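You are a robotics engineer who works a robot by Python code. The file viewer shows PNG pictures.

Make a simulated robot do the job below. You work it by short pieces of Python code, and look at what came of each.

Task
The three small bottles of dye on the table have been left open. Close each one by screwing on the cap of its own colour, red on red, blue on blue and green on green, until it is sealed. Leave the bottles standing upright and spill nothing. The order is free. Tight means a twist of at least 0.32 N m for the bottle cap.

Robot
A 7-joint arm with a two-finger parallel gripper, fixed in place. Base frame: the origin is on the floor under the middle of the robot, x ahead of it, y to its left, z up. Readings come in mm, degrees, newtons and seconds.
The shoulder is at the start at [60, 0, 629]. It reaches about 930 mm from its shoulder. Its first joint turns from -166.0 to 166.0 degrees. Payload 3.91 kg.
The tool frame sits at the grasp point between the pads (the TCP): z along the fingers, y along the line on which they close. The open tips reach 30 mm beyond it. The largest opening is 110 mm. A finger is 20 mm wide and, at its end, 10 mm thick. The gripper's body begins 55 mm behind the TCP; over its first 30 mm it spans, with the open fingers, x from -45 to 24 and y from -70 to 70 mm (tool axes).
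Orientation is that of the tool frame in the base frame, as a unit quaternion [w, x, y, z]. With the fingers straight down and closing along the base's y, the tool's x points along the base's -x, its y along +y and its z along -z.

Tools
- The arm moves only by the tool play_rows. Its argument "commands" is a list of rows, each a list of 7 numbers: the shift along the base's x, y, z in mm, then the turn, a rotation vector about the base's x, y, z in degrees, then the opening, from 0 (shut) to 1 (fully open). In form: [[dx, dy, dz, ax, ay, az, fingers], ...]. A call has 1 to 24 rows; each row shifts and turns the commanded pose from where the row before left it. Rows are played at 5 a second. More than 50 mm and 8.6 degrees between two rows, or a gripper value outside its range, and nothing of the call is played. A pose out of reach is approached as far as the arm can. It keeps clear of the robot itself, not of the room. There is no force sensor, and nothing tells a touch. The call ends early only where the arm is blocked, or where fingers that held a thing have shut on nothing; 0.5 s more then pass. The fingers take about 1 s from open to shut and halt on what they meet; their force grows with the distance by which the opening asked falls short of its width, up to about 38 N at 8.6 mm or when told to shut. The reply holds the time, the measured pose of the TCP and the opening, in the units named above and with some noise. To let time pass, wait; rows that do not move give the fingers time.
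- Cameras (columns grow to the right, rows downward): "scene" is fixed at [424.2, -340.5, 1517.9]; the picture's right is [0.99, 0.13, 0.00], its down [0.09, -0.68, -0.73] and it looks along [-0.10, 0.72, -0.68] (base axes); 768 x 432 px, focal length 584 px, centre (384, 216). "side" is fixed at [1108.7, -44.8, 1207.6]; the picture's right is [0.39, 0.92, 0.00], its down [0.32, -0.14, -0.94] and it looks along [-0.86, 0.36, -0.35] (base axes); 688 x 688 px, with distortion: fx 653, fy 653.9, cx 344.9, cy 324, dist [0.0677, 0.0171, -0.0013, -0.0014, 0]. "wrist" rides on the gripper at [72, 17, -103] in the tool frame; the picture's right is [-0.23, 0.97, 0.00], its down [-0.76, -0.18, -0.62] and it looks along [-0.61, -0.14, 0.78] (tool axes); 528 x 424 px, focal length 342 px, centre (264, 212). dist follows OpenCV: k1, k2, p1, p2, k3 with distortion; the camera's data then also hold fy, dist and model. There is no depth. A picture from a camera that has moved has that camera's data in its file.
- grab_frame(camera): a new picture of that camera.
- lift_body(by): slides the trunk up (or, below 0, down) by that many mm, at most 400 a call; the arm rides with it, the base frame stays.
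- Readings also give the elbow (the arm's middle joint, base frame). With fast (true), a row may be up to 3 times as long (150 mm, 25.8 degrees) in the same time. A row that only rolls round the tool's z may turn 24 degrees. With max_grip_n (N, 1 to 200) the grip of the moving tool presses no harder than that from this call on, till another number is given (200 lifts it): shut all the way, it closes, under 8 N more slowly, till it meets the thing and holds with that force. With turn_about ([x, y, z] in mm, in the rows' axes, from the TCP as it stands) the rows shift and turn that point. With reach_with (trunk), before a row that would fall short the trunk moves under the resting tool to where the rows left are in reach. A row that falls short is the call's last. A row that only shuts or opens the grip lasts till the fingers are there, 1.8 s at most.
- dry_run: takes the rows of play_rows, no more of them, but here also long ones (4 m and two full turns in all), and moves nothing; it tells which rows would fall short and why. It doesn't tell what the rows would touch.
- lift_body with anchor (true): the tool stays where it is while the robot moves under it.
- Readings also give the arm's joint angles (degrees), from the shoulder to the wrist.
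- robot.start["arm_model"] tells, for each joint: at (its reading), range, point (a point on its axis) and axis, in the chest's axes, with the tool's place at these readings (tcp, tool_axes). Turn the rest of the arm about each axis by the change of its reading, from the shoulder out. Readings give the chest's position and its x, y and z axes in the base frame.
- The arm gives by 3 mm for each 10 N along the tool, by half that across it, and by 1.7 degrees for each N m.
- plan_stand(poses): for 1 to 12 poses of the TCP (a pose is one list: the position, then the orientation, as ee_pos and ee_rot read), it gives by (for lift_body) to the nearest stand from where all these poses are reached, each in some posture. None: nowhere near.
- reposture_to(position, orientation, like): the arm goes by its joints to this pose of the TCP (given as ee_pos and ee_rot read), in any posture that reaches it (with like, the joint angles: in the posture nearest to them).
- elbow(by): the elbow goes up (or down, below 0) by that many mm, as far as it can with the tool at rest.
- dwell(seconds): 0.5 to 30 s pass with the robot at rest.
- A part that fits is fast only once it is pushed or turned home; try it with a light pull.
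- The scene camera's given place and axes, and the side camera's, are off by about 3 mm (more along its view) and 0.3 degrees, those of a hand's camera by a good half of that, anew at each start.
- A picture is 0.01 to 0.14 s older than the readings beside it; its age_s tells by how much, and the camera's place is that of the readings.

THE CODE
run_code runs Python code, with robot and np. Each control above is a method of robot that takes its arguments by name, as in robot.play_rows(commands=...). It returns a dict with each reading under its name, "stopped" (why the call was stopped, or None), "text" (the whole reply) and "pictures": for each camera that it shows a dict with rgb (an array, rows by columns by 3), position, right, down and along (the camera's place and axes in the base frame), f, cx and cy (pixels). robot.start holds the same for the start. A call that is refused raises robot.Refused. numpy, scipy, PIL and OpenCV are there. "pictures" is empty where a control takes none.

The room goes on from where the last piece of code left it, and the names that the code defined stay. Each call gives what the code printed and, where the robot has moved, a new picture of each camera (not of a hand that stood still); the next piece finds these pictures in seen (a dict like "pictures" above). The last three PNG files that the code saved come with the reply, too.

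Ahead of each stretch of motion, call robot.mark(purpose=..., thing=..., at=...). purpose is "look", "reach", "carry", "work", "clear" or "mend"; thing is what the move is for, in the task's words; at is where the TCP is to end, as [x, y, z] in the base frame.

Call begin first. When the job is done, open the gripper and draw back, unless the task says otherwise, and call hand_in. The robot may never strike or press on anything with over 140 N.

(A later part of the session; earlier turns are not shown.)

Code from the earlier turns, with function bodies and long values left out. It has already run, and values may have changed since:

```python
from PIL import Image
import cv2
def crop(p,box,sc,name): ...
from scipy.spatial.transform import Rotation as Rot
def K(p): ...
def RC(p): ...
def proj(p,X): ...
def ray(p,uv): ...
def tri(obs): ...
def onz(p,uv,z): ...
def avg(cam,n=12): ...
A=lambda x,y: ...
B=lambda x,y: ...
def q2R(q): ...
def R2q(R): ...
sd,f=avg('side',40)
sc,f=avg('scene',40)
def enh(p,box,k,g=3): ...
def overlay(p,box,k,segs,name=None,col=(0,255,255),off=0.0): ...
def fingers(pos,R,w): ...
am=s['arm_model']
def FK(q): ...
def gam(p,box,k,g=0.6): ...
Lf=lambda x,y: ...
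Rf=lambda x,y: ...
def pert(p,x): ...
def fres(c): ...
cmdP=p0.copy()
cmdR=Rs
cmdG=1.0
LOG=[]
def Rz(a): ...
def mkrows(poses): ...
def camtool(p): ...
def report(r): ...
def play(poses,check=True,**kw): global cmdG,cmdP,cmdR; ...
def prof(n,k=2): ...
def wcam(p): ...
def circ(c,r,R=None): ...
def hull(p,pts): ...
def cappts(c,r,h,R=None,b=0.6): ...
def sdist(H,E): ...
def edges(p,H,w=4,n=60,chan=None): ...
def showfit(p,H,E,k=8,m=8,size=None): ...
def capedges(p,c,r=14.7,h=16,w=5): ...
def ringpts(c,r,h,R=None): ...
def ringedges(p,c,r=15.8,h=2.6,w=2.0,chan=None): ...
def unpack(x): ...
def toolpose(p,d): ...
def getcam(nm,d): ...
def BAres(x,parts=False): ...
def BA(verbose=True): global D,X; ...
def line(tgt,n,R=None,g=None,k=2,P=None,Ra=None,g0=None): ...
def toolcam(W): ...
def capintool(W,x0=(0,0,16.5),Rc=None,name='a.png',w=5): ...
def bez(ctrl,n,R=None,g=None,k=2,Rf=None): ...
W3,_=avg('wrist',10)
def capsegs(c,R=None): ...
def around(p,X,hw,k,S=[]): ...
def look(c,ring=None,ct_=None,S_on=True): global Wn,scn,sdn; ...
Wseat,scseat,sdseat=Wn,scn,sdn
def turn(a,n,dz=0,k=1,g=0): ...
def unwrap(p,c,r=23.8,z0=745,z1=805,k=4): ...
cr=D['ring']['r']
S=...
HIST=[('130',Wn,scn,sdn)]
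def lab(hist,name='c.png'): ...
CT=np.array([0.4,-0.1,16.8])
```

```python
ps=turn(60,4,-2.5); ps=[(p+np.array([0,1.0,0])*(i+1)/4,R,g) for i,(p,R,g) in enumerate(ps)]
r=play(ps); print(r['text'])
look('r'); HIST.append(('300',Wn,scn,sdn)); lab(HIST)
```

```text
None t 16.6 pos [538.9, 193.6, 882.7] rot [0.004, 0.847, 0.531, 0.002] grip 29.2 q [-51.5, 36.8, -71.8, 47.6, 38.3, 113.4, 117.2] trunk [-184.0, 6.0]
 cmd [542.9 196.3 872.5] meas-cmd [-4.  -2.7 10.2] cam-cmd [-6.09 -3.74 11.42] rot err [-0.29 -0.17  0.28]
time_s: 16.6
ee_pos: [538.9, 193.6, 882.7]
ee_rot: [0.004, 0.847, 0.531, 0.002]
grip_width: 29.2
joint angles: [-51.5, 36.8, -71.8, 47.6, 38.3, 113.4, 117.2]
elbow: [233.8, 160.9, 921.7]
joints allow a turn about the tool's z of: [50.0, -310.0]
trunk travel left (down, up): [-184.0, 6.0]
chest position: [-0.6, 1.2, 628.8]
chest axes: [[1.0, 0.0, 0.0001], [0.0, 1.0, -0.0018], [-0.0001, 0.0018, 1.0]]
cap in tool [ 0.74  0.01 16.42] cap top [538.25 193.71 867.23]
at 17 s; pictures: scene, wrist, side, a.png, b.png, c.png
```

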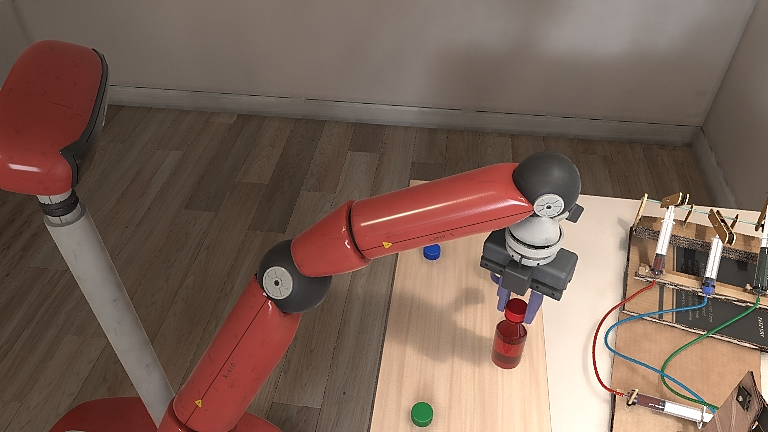

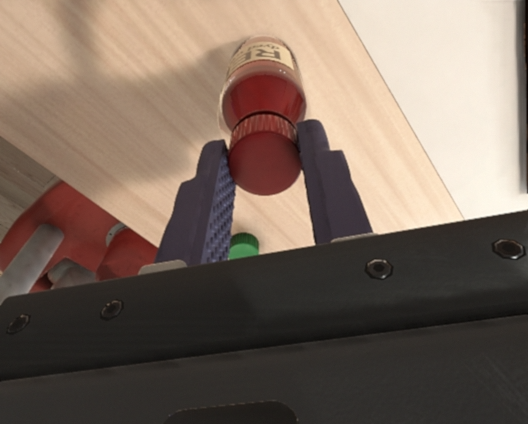

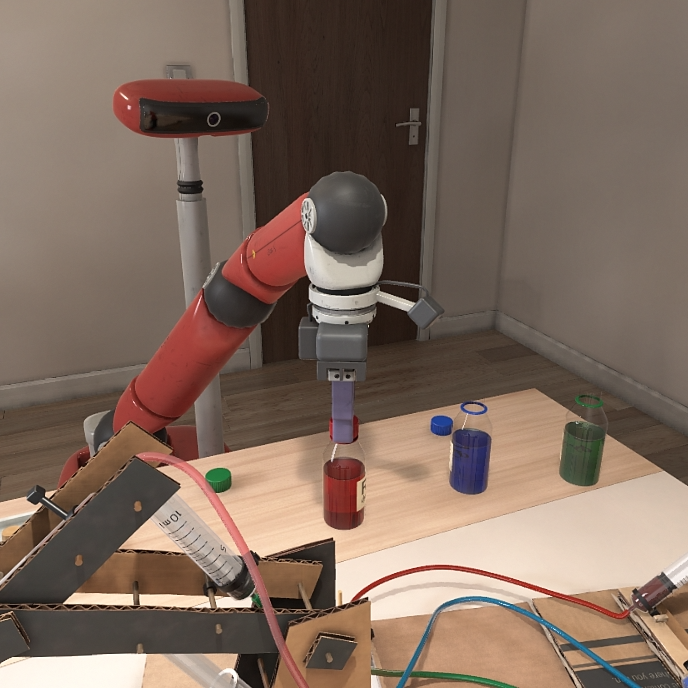

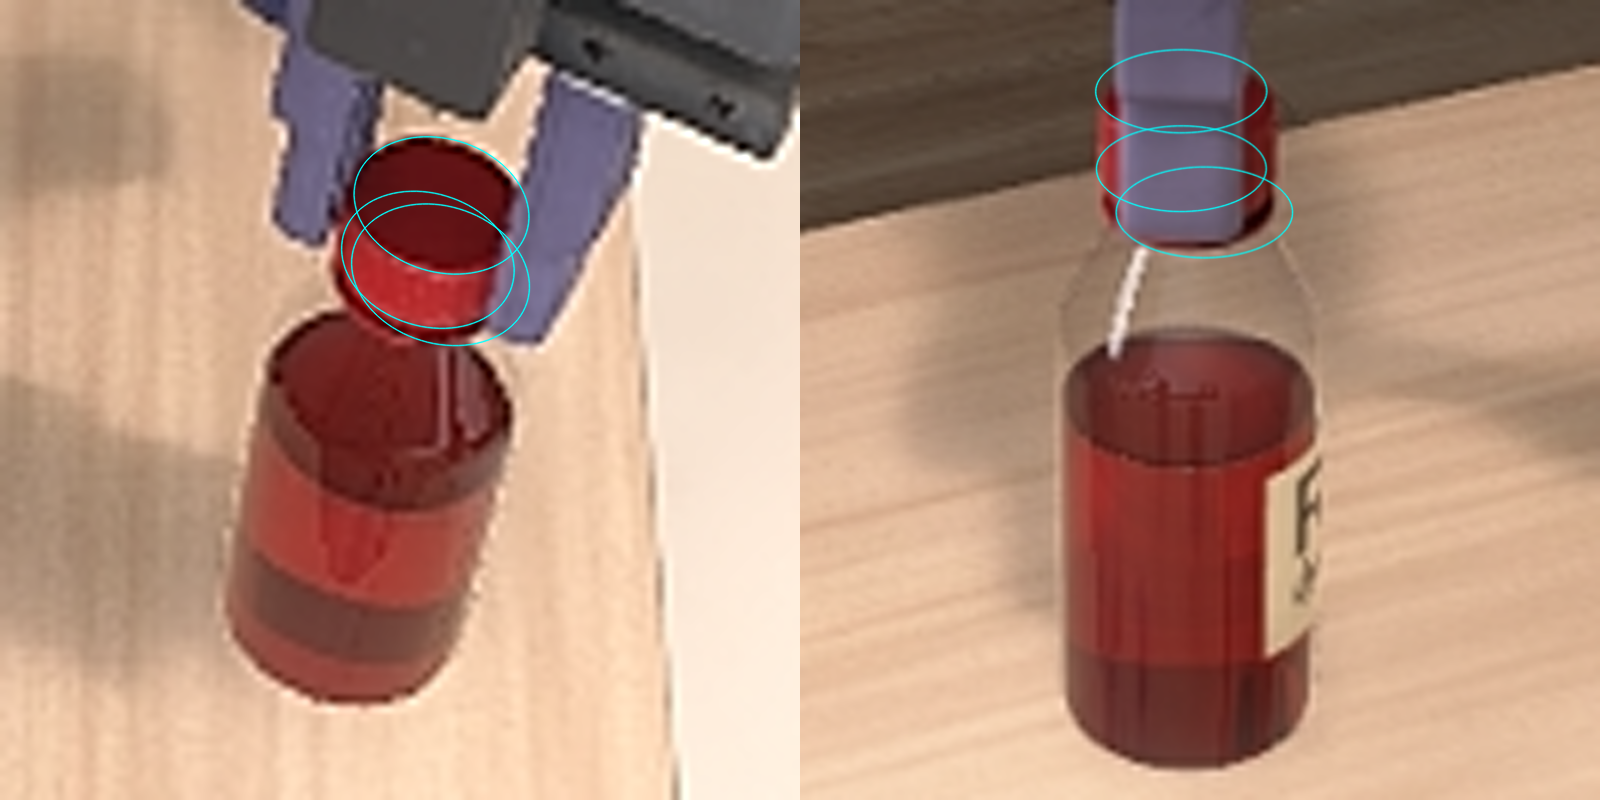

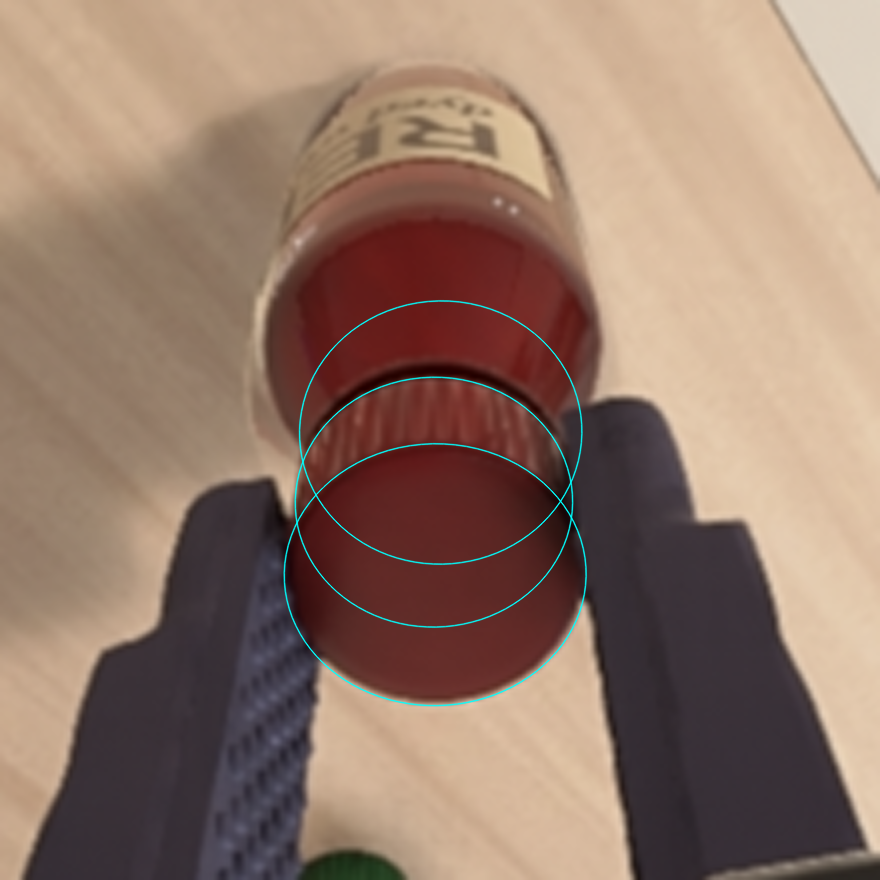

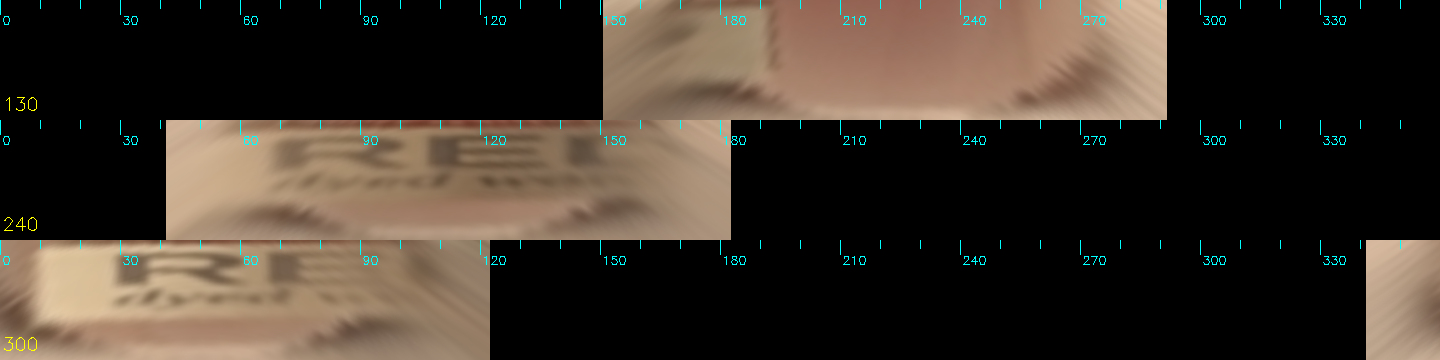

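```python
def FK2(rd):
    q=rd['joint angles']; Rt=np.eye(3); t=np.zeros(3)
    for i in range(7):
        ax=np.array(am['axis'][i]); ax/=np.linalg.norm(ax); pt=np.array(am['point'][i])
        Ri=Rot.from_rotvec(ax*np.radians(q[i]-am['at'][i])).as_matrix()
        t=t+Rt@(pt-Ri@pt); Rt=Rt@Ri
    C=np.array(rd['chest axes']).T; c=np.array(rd['chest position'])
    return c+C@(Rt@np.array(am['tcp'])+t), Rot.from_matrix(C@Rt@np.array(am['tool_axes']).T)
def showlog(n=99):
    for cP,cR,P,R,rd in LOG[-n:]:
        Pf,Rf_=FK2(rd)
        print(rd['time_s'],'fk',Pf-cP,np.degrees((Rf_*cR.inv()).as_rotvec()),'ee',np.array(rd['ee_pos'])-cP,np.degrees((q2R(rd['ee_rot'])*cR.inv()).as_rotvec()),'cam',P+R.apply(D['dl'])-cP,np.degrees((R*cR.inv()).as_rotvec()))
showlog()
def rel(W,k=8):
    # label unrolled in the tool frame
    p=toolcam(W); az=np.radians(np.arange(-60,90,1/k)); zz=np.linspace(75,135,100); r_=23.8
    X=np.concatenate([np.c_[CT[0]+r_*np.cos(az),CT[1]+r_*np.sin(az),np.full(len(az),z)] for z in zz])
    uv=(proj(p,X)-0.5).reshape(len(zz),len(az),2).astype(np.float32)
    a=cv2.remap(W['rgb'],uv[...,0],uv[...,1],cv2.INTER_CUBIC)
    for d in range(-60,90,10):
        cv2.line(a,((d+60)*k,88),((d+60)*k,99),(0,255,255),1); cv2.putText(a,str(d),((d+60)*k+2,96),0,0.4,(0,255,255),1)
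    return a
Image.fromarray(np.vstack([rel(h[1]) for h in HIST])).save('a.png')
```

```text
6.0 fk [-1.5  -1.93  2.79] [-0.12 -0.04 -0.27] ee [-0.7  0.1  1. ] [-0.23  0.1  -0.16] cam [-1.67  0.28  1.82] [-0.1   0.04 -0.11]
7.2 fk [-1.11 -2.68  3.19] [-0.02  0.11 -0.26] ee [-1.3 -1.2  1.7] [-0.12  0.11 -0.16] cam [-2.05  1.02  1.46] [-0.03  0.13 -0.05]
7.9 fk [-0.93 -2.63  3.52] [-0.17  0.08 -0.25] ee [-1.6  0.6  2.2] [-0.12  0.11 -0.16] cam [-2.56  0.75  2.8 ] [-0.06  0.25 -0.04]
10.5 fk [-1.12 -1.66  4.59] [-0.27  0.07 -0.17] ee [-1.3  0.4  2.3] [-0.34 -0.01 -0.22] cam [-2.    0.59  2.46] [-0.23  0.1  -0.06]
11.7 fk [-1.87 -2.1   5.66] [-0.11 -0.09 -0.24] ee [-1.8 -0.4  4.8] [-0.34 -0.24 -0.22] cam [-1.86  0.03  4.19] [-0.1   0.02 -0.08]
13.7 fk [-0.39 -3.38  6.06] [ 0.15  0.07 -0.01] ee [-2.3 -1.7  4.5] [-0.05  0.1   0.  ] cam [-0.34 -0.17  5.59] [-0.01 -0.01  0.12]
15.5 fk [-1.15 -3.84  8.48] [ 0.1  -0.42  0.34] ee [-1.1 -1.9  7. ] [-0.01 -0.51  0.31] cam [-1.31 -3.06  6.65] [-0.25 -0.34  0.45]
16.6 fk [-5.11 -4.66 10.46] [-0.1  -0.31  0.24] ee [-4.  -2.7 10.2] [-0.27 -0.44  0.17] cam [-5.03 -3.17 11.15] [-0.29 -0.17  0.28]
at 17 s; pictures: a.png
```

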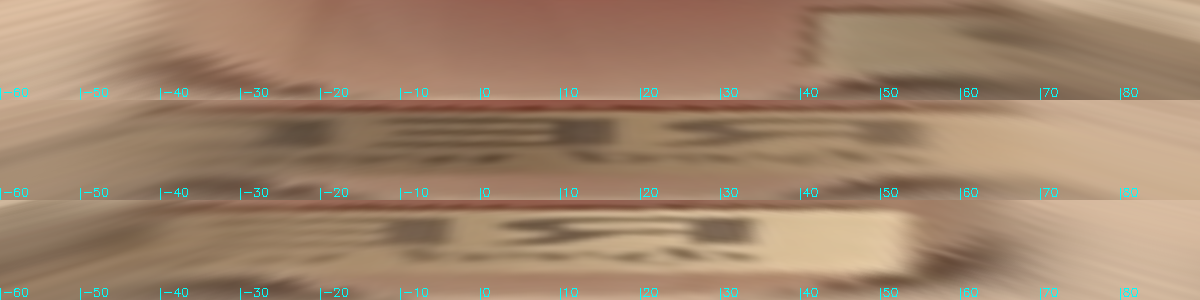

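```python
ps=line(cmdP+[3.8,2.2,-9],4,k=1)
P_=ps[-1][0]
ps+=[(P_,Rz(-a)*cmdR,0) for a in (3,7,11,15)]
r=play(ps)
look('r',ring=np.array([538.5,193.7,844.3])); HIST.append(('315',Wn,scn,sdn)); showlog(3)
Image.fromarray(np.vstack([rel(h[1]) for h in HIST])).save('c.png')
```

```text
None t 18.6 pos [540.0, 194.9, 882.9] rot [0.003, 0.907, 0.42, 0.003] grip 29.2 q [-51.4, 38.0, -73.6, 47.0, 40.2, 114.0, 131.4] trunk [-184.0, 6.0]
 cmd [546.7 198.5 863.5] meas-cmd [-6.7 -3.6 19.4] cam-cmd [-9.64 -2.87 18.19] rot err [-0.03 -0.27  0.72]
cap in tool [ 0.54 -0.02 16.57] cap top [538.65 196.34 864.85]
15.5 fk [-1.15 -3.84  8.48] [ 0.1  -0.42  0.34] ee [-1.1 -1.9  7. ] [-0.01 -0.51  0.31] cam [-1.31 -3.06  6.65] [-0.25 -0.34  0.45]
16.6 fk [-5.11 -4.66 10.46] [-0.1  -0.31  0.24] ee [-4.  -2.7 10.2] [-0.27 -0.44  0.17] cam [-5.03 -3.17 11.15] [-0.29 -0.17  0.28]
18.6 fk [-7.8  -5.47 18.21] [-0.11 -0.37  0.64] ee [-6.7 -3.6 19.4] [-0.17 -0.46  0.69] cam [-8.46 -2.58 17.92] [-0.03 -0.27  0.72]
at 19 s; pictures: scene, wrist, side, a.png, b.png, c.png
```

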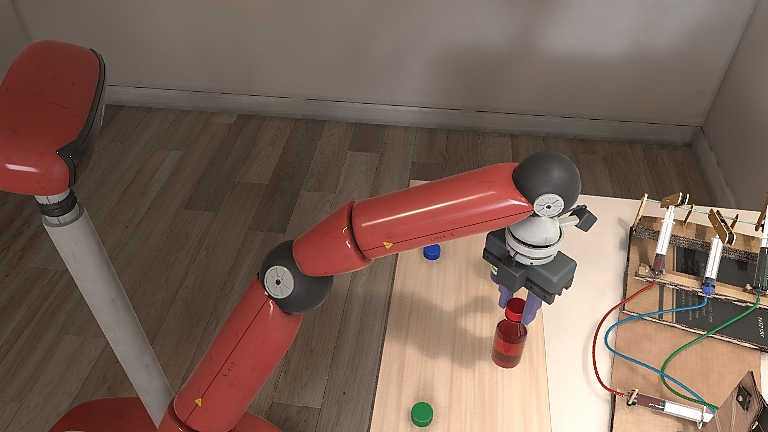

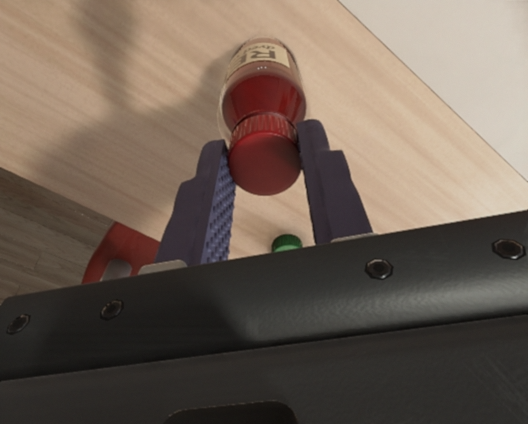

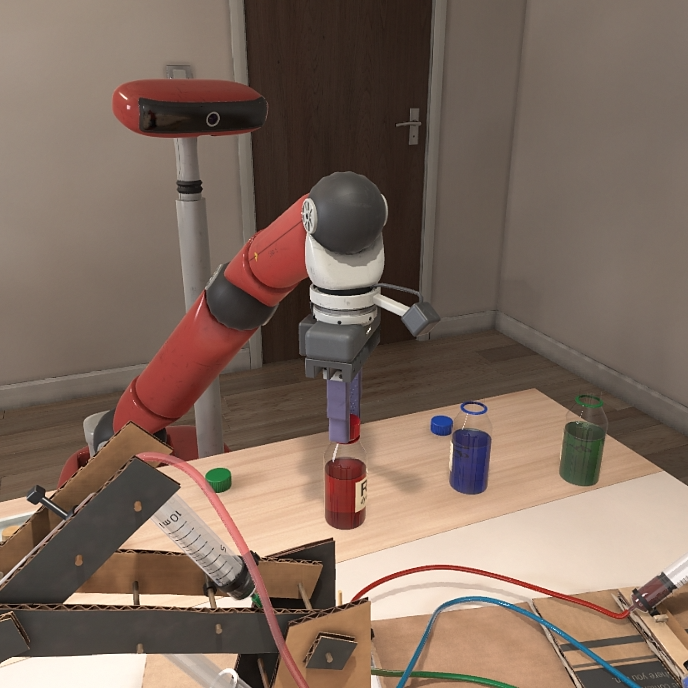

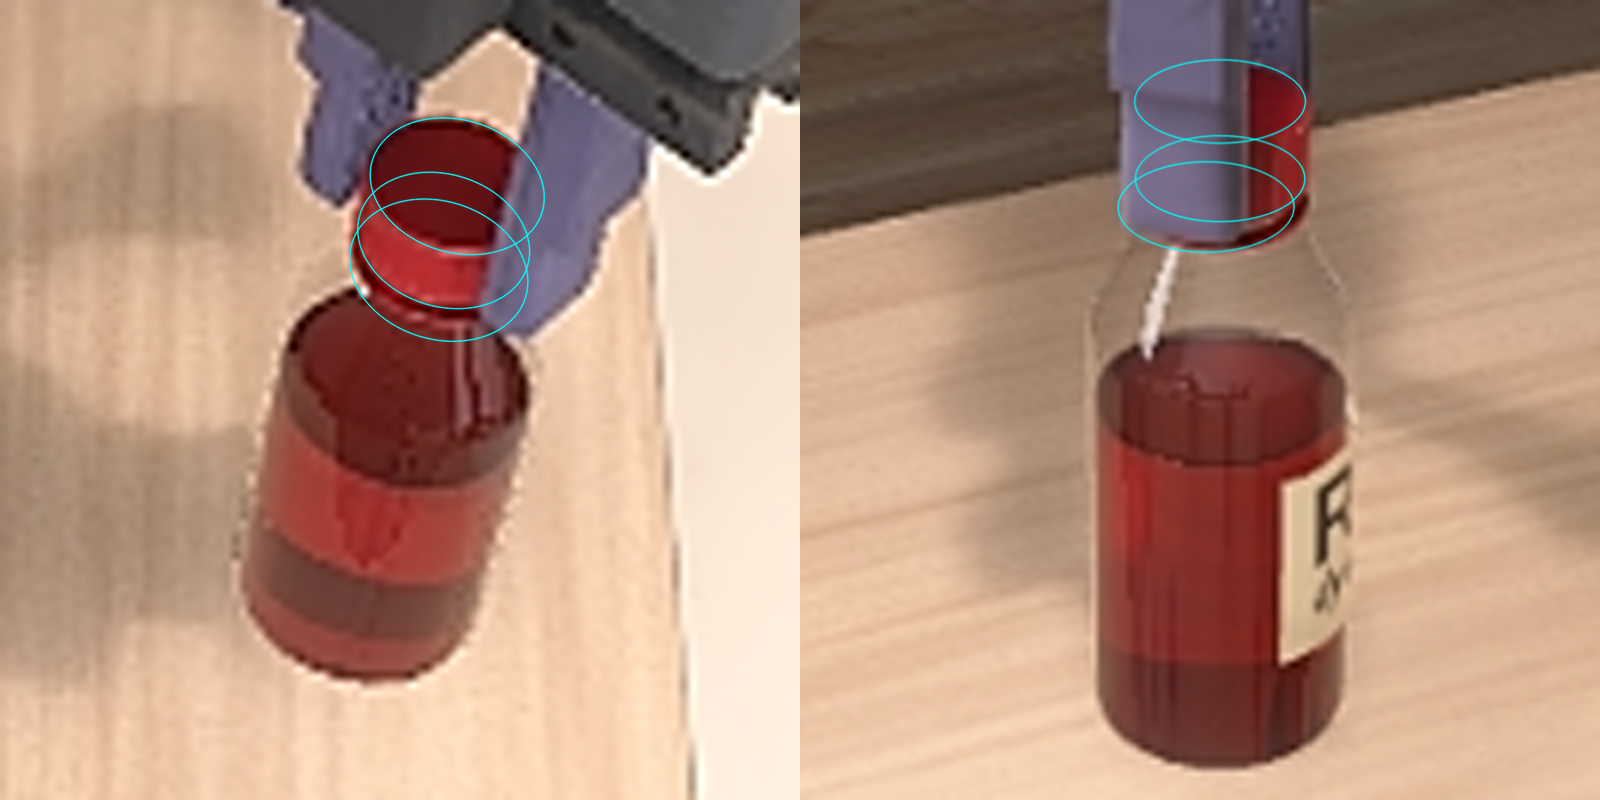

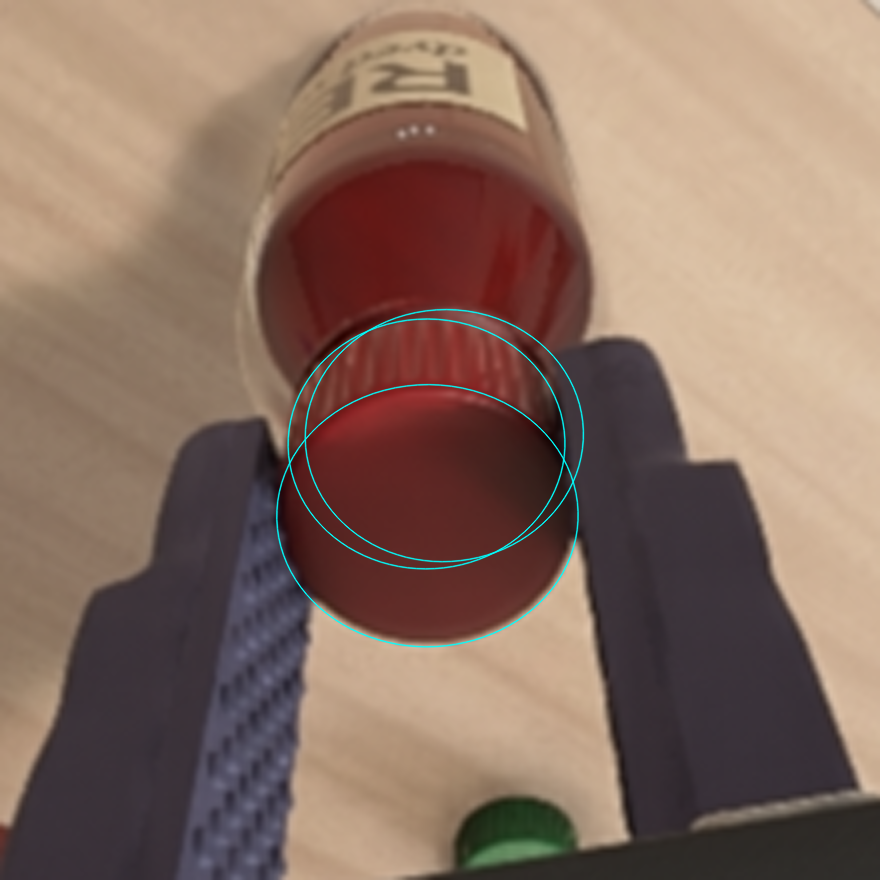

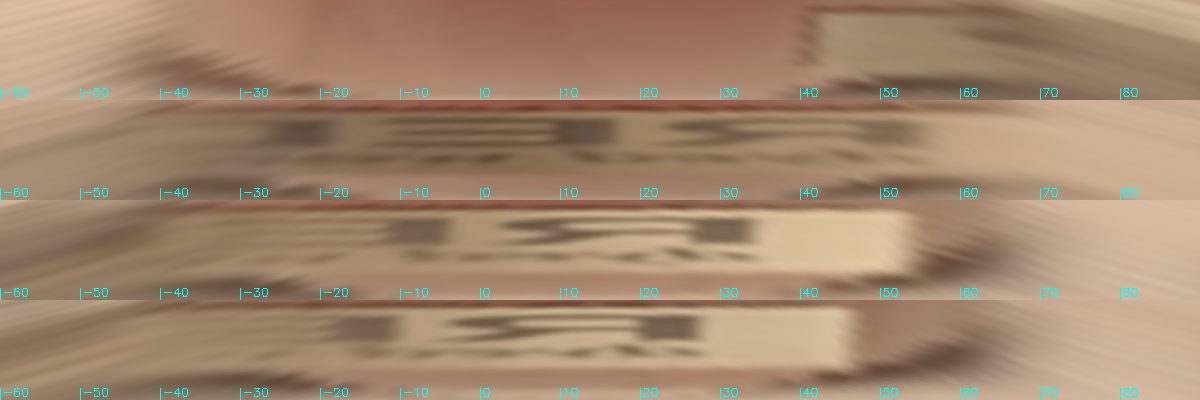

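```python
def ribs(W,k=8,ct=None):
    ct=CT if ct is None else ct
    p=toolcam(W); az=np.radians(np.arange(-60,90,1/k)); zz=np.linspace(14,44,100); r_=15.0
    X=np.concatenate([np.c_[ct[0]+r_*np.cos(az),ct[1]+r_*np.sin(az),np.full(len(az),z)] for z in zz])
    uv=(proj(p,X)-0.5).reshape(len(zz),len(az),2).astype(np.float32)
    a=cv2.remap(W['f32'].astype(np.float32),uv[...,0],uv[...,1],cv2.INTER_CUBIC)
    a=np.clip(a/np.percentile(a[20:55,200:900],99)*230,0,255).astype(np.uint8)
    for d in range(-60,90,10):
        cv2.line(a,((d+60)*k,88),((d+60)*k,99),(0,255,255),1); cv2.putText(a,str(d),((d+60)*k+2,96),0,0.4,(0,255,255),1)
    return a
Image.fromarray(np.vstack([ribs(W3),ribs(Wseat)]+[ribs(h[1]) for h in HIST])).save('a.png')
```

```text
at 19 s; pictures: a.png
```

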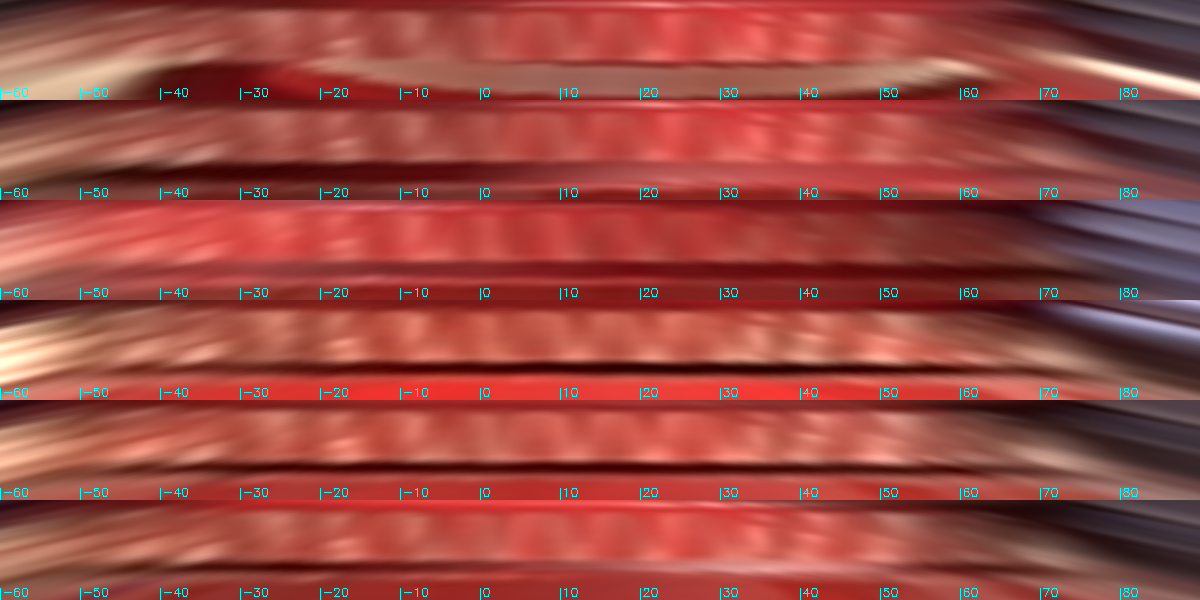

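```python
ps=line(cmdP+[2.7,1.2,-6.5],3,k=1)
P_=ps[-1][0]
ps+=[(P_,Rz(-a)*cmdR,0) for a in (3,7,11)]
r=play(ps)
look('r',ring=np.array([539,195.7,844.3])); HIST.append(('326',Wn,scn,sdn)); showlog(3)
Image.fromarray(np.vstack([rel(h[1]) for h in HIST[1:]]+[ribs(h[1]) for h in HIST[1:]])).save('c.png')
print([ (l[4]['chest axes'][2],l[4]['chest position']) for l in LOG])
```

```text
None t 20.0 pos [540.9, 196.0, 881.0] rot [-0.001, 0.942, 0.334, 0.005] grip 29.9 q [-51.0, 38.8, -74.6, 46.6, 42.0, 114.2, 141.8] trunk [-184.0, 6.0]
 cmd [549.4 199.7 857. ] meas-cmd [-8.5 -3.7 24. ] cam-cmd [-11.7   -3.17  25.  ] rot err [ 0.5  -0.41  1.04]
cap in tool [ 0.42 -0.04 16.09] cap top [539.33 197.03 865.64]
16.6 fk [-5.11 -4.66 10.46] [-0.1  -0.31  0.24] ee [-4.  -2.7 10.2] [-0.27 -0.44  0.17] cam [-5.03 -3.17 11.15] [-0.29 -0.17  0.28]
18.6 fk [-7.8  -5.47 18.21] [-0.11 -0.37  0.64] ee [-6.7 -3.6 19.4] [-0.17 -0.46  0.69] cam [-8.46 -2.58 17.92] [-0.03 -0.27  0.72]
20.0 fk [-7.13 -3.98 25.14] [ 0.43 -0.55  1.03] ee [-8.5 -3.7 24. ] [ 0.3  -0.5   1.05] cam [-10.48  -3.11  24.73] [ 0.5  -0.41  1.04]
[([0.0011, 0.0022, 1.0], [0.4, 1.4, 628.2]), ([0.0012, 0.0023, 1.0], [1.6, 1.4, 629.4]), ([0.001, 0.0022, 1.0], [1.4, 1.3, 629.5]), ([0.0025, 0.0024, 1.0], [1.3, 1.9, 630.0]), ([0.0019, 0.0023, 1.0], [0.9, 1.8, 630.1]), ([0.0016, 0.0021, 1.0], [1.7, 1.1, 628.8]), ([0.0008, 0.002, 1.0], [1.2, 1.1, 628.8]), ([-0.0001, 0.0018, 1.0], [-0.6, 1.2, 628.8]), ([-0.0023, 0.0011, 1.0], [-1.4, 0.4, 628.4]), ([-0.0043, 0.0008, 1.0], [-0.9, 1.7, 629.7])]
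at 20 s; pictures: scene, wrist, side, a.png, b.png, c.png
```

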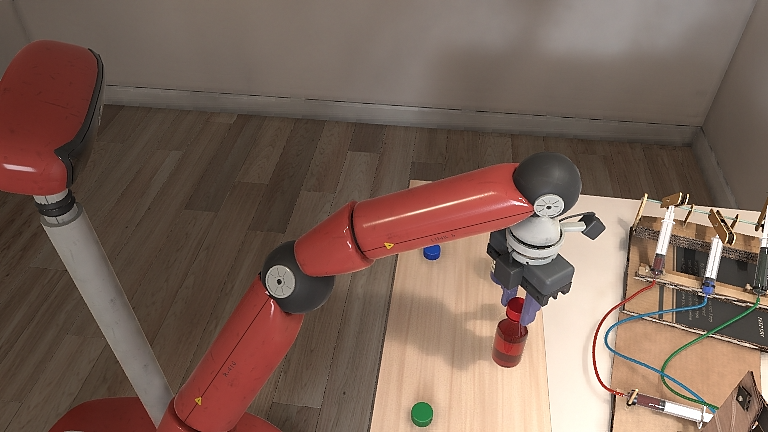

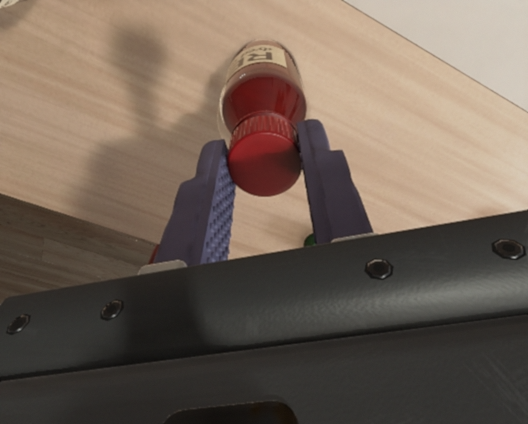

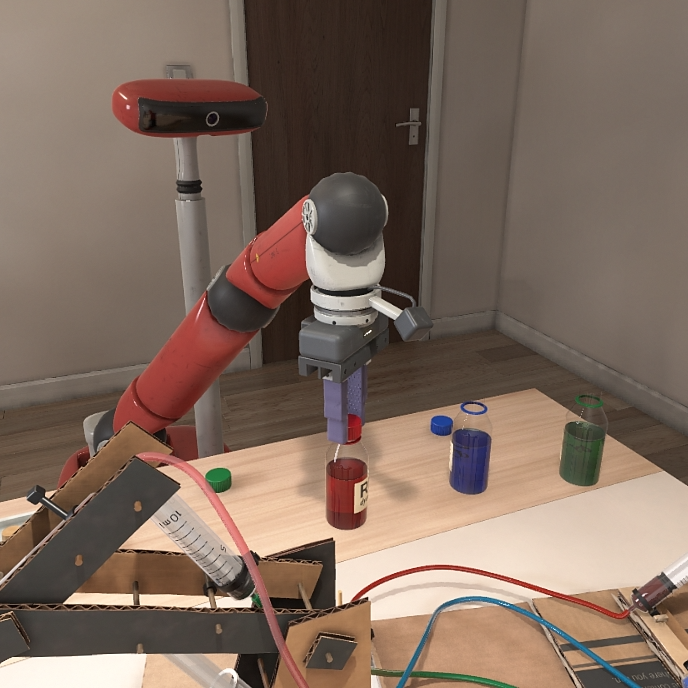

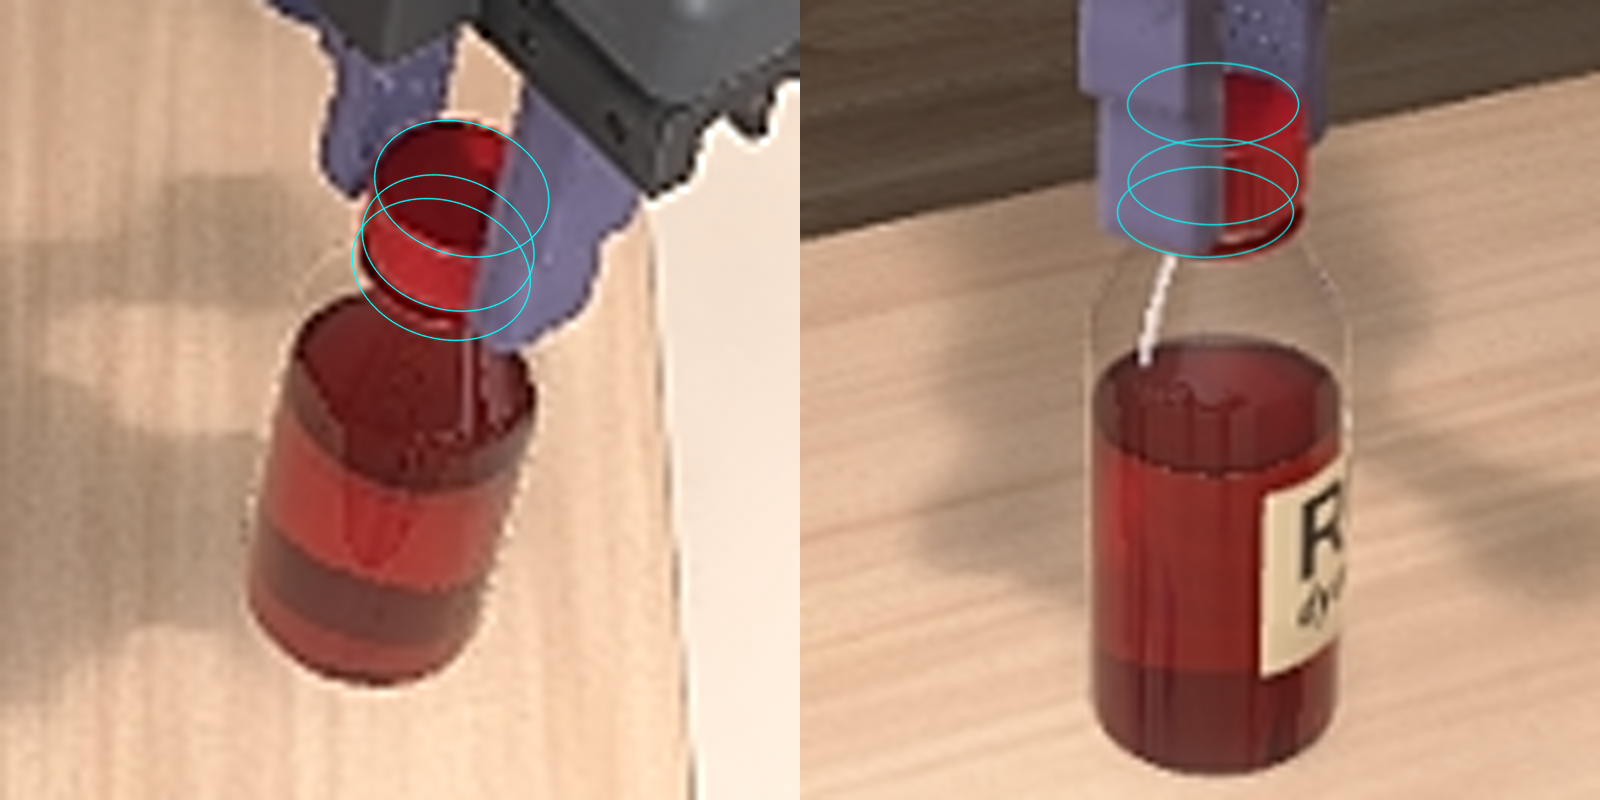

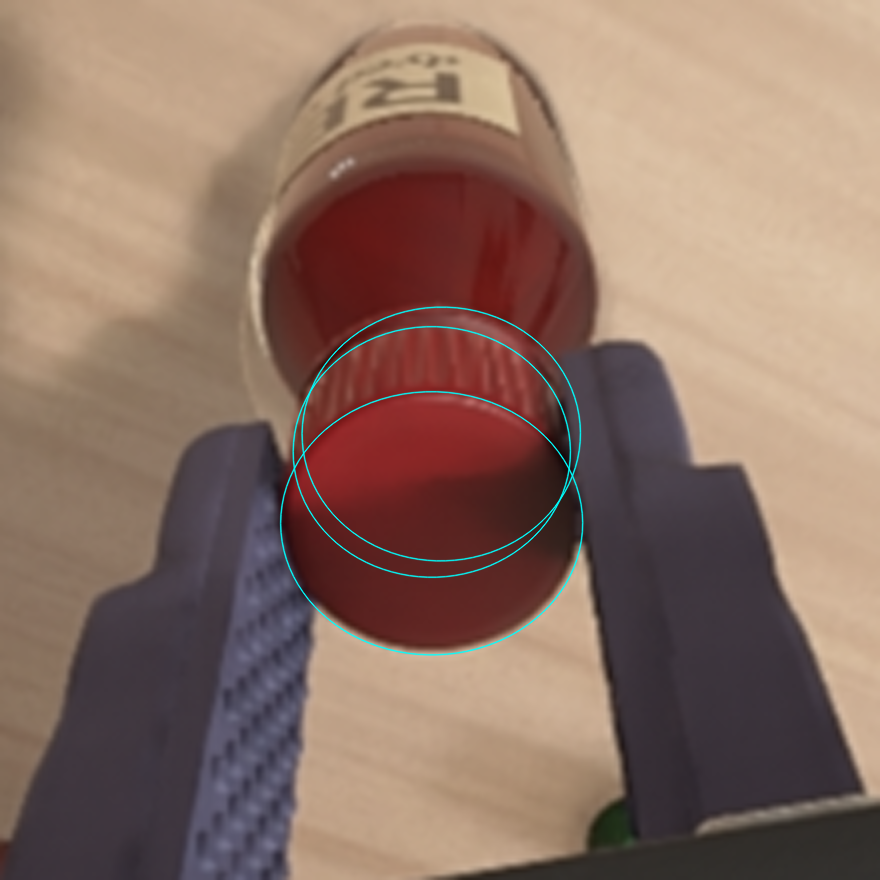

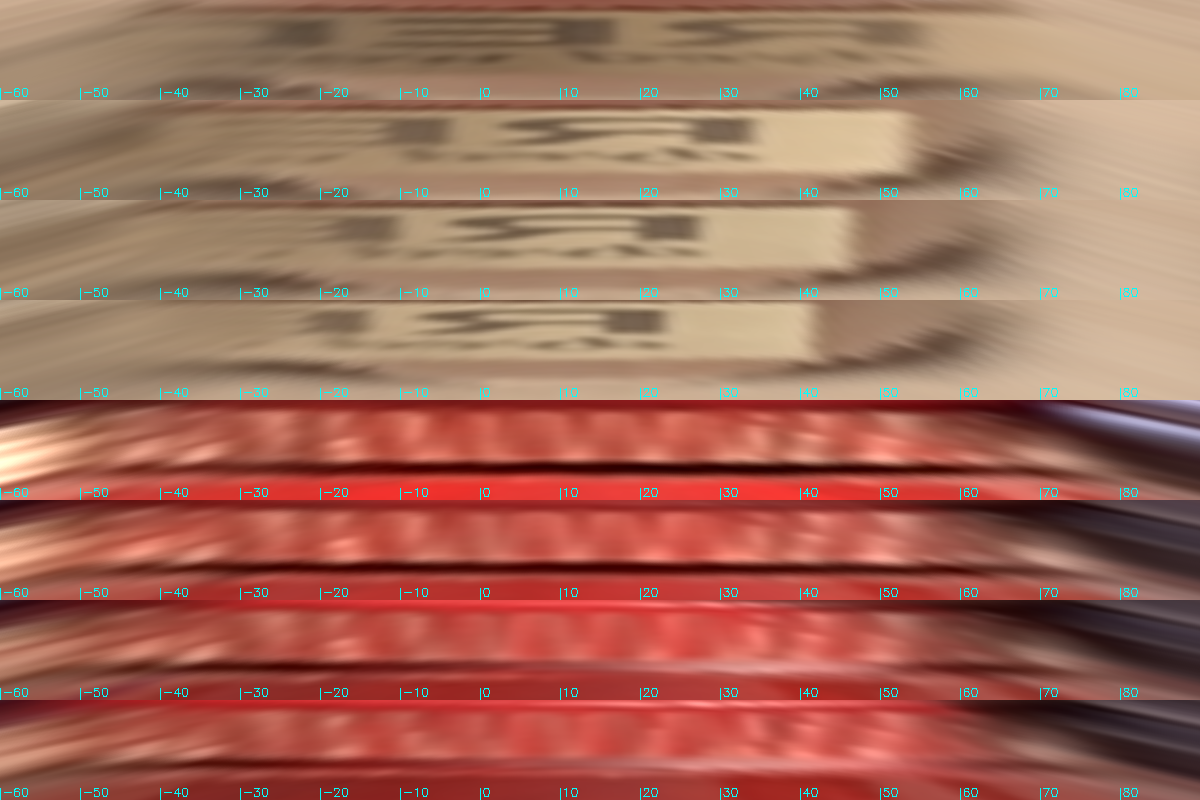

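```python
def boxpts(x,y,z,st=4):
    g=[np.linspace(a,b,max(2,int((b-a)/st)+1)) for a,b in (x,y,z)]
    G=np.stack(np.meshgrid(*g,indexing='ij'),-1); m=np.zeros(G.shape[:3],bool); m[[0,-1]]=1; m[:,[0,-1]]=1; m[:,:,[0,-1]]=1
    return G[m]
BODY=np.vstack([boxpts((-24,24),(-68,68),(-115,-55)),boxpts((-47,-24),(-20,20),(-100,-60)),boxpts((58,108),(-5,45),(-135,-88)),boxpts((-40,40),(-40,40),(-240,-115),8)])
def handpts(w):
    f=np.vstack([boxpts((-10,10),(w/2,w/2+10),(0,30),3),boxpts((-11,11),(w/2,w/2+16),(-55,0),3)])
    return np.vstack([f,f*[1,-1,1]]),BODY
def bdist(X,c,top=859,capped=False):
    rr=np.hypot(X[:,0]-c[0],X[:,1]-c[1]); z=X[:,2]
    pr=np.array([(24,739),(24,822),(15.6,838),(15.6,846)]+([(15.2,866),(0,866)] if capped else [(12.5,847),(12.5,860),(0,860)]),float)
    Q=np.c_[rr,z]; d=np.full(len(X),1e9)
    for a,b in zip(pr[:-1],pr[1:]):
        t=np.clip((Q-a)@(b-a)/((b-a)@(b-a)),0,1); d=np.minimum(d,np.linalg.norm(Q-a-t[:,None]*(b-a),axis=1))
    ins=(z<pr[-1,1])&(rr<np.interp(z,pr[:-1,1],pr[:-1,0]))
    return np.where(ins,-d,d).min()
BOT=dict(r=[np.array([540,197.]),True],b=[D['ring']['b'][:2].copy(),False],g=[D['ring']['g'][:2].copy(),False])
BIAS=np.array([-1.5,0.5,2.0])
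def clear(poses,start=None,verbose=True):
    seq=[start or (cmdP,cmdR,cmdG)]+list(poses); out=[]
    for (p0_,R0_,g0),(p1,R1_,g1) in zip(seq[:-1],seq[1:]):
        rv=(R1_*R0_.inv()).as_rotvec(); row=[]
        for t in (0.33,0.67,1):
            p=p0_+(p1-p0_)*t+BIAS; R=Rot.from_rotvec(rv*t)*R0_; w=max(29,110*(g0+(g1-g0)*t))
            X=p+R.apply(np.vstack(handpts(w)))
            row.append([bdist(X,BOT[c][0],capped=BOT[c][1]) for c in 'rbg']+[X[:,2].min()-739.5])
        out.append(np.min(row,0))
        if verbose: print(np.round(p1,1),round(g1,2),'r,b,g,table',np.round(out[-1],1))
    return np.min(out,0)
ps=line([541.5,196.8,879],4,k=1); P_=ps[-1][0]
ps+=[(P_,cmdR,0.45)]
ps+=[(P_+[-1,0,6],cmdR,0.55),(P_+[-4,0,15],cmdR,0.65),(P_+[-10,3,22],cmdR,0.72)]
clear(ps); print(robot.dry_run(commands=mkrows(ps))['text'])
robot.mark(purpose='clear',thing='red cap',at=[531.5,200,901])
r=play(ps); showlog(2)
look('r',ring=np.array([540,197,844.3]),ct_=False)
```

```text
[548.1 199.2 860.7] 0.0 r,b,g,table [ -6.5  97.6 227.2  90.7]
[545.4 198.2 868. ] 0.0 r,b,g,table [ -3.8 101.1 229.4  95.6]
[542.8 197.3 875.3] 0.0 r,b,g,table [ -1.9 106.7 232.9 102.9]
[541.5 196.8 879. ] 0.0 r,b,g,table [ -1.2 111.6 235.9 109. ]
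[541.5 196.8 879. ] 0.45 r,b,g,table [ -1.2 110.  237.2 111.5]
[540.5 196.8 885. ] 0.55 r,b,g,table [ 10.7 108.  237.9 113.5]
[537.5 196.8 894. ] 0.65 r,b,g,table [ 15.3 108.  240.7 120.5]
[531.5 199.8 901. ] 0.72 r,b,g,table [ 17.1 106.6 240.6 128.8]
every row is in reach
None t 22.3 pos [532.3, 198.0, 903.0] rot [0.001, 0.946, 0.324, -0.002] grip 79.5 q [-46.0, 32.9, -57.1, 41.7, 30.4, 115.4, 150.1] trunk [-184.0, 6.0]
 cmd [531.5 199.8 901. ] meas-cmd [ 0.8 -1.8  2. ] cam-cmd [-3.92 -0.88  2.61] rot err [ 0.02  0.37 -0.26]
20.0 fk [-7.13 -3.98 25.14] [ 0.43 -0.55  1.03] ee [-8.5 -3.7 24. ] [ 0.3  -0.5   1.05] cam [-10.48  -3.11  24.73] [ 0.5  -0.41  1.04]
22.3 fk [-0.83 -3.    3.66] [ 0.02  0.01 -0.32] ee [ 0.8 -1.8  2. ] [-0.18  0.18 -0.19] cam [-2.71 -0.84  2.33] [ 0.02  0.37 -0.26]
at 22 s; pictures: scene, wrist, side, a.png, b.png
```

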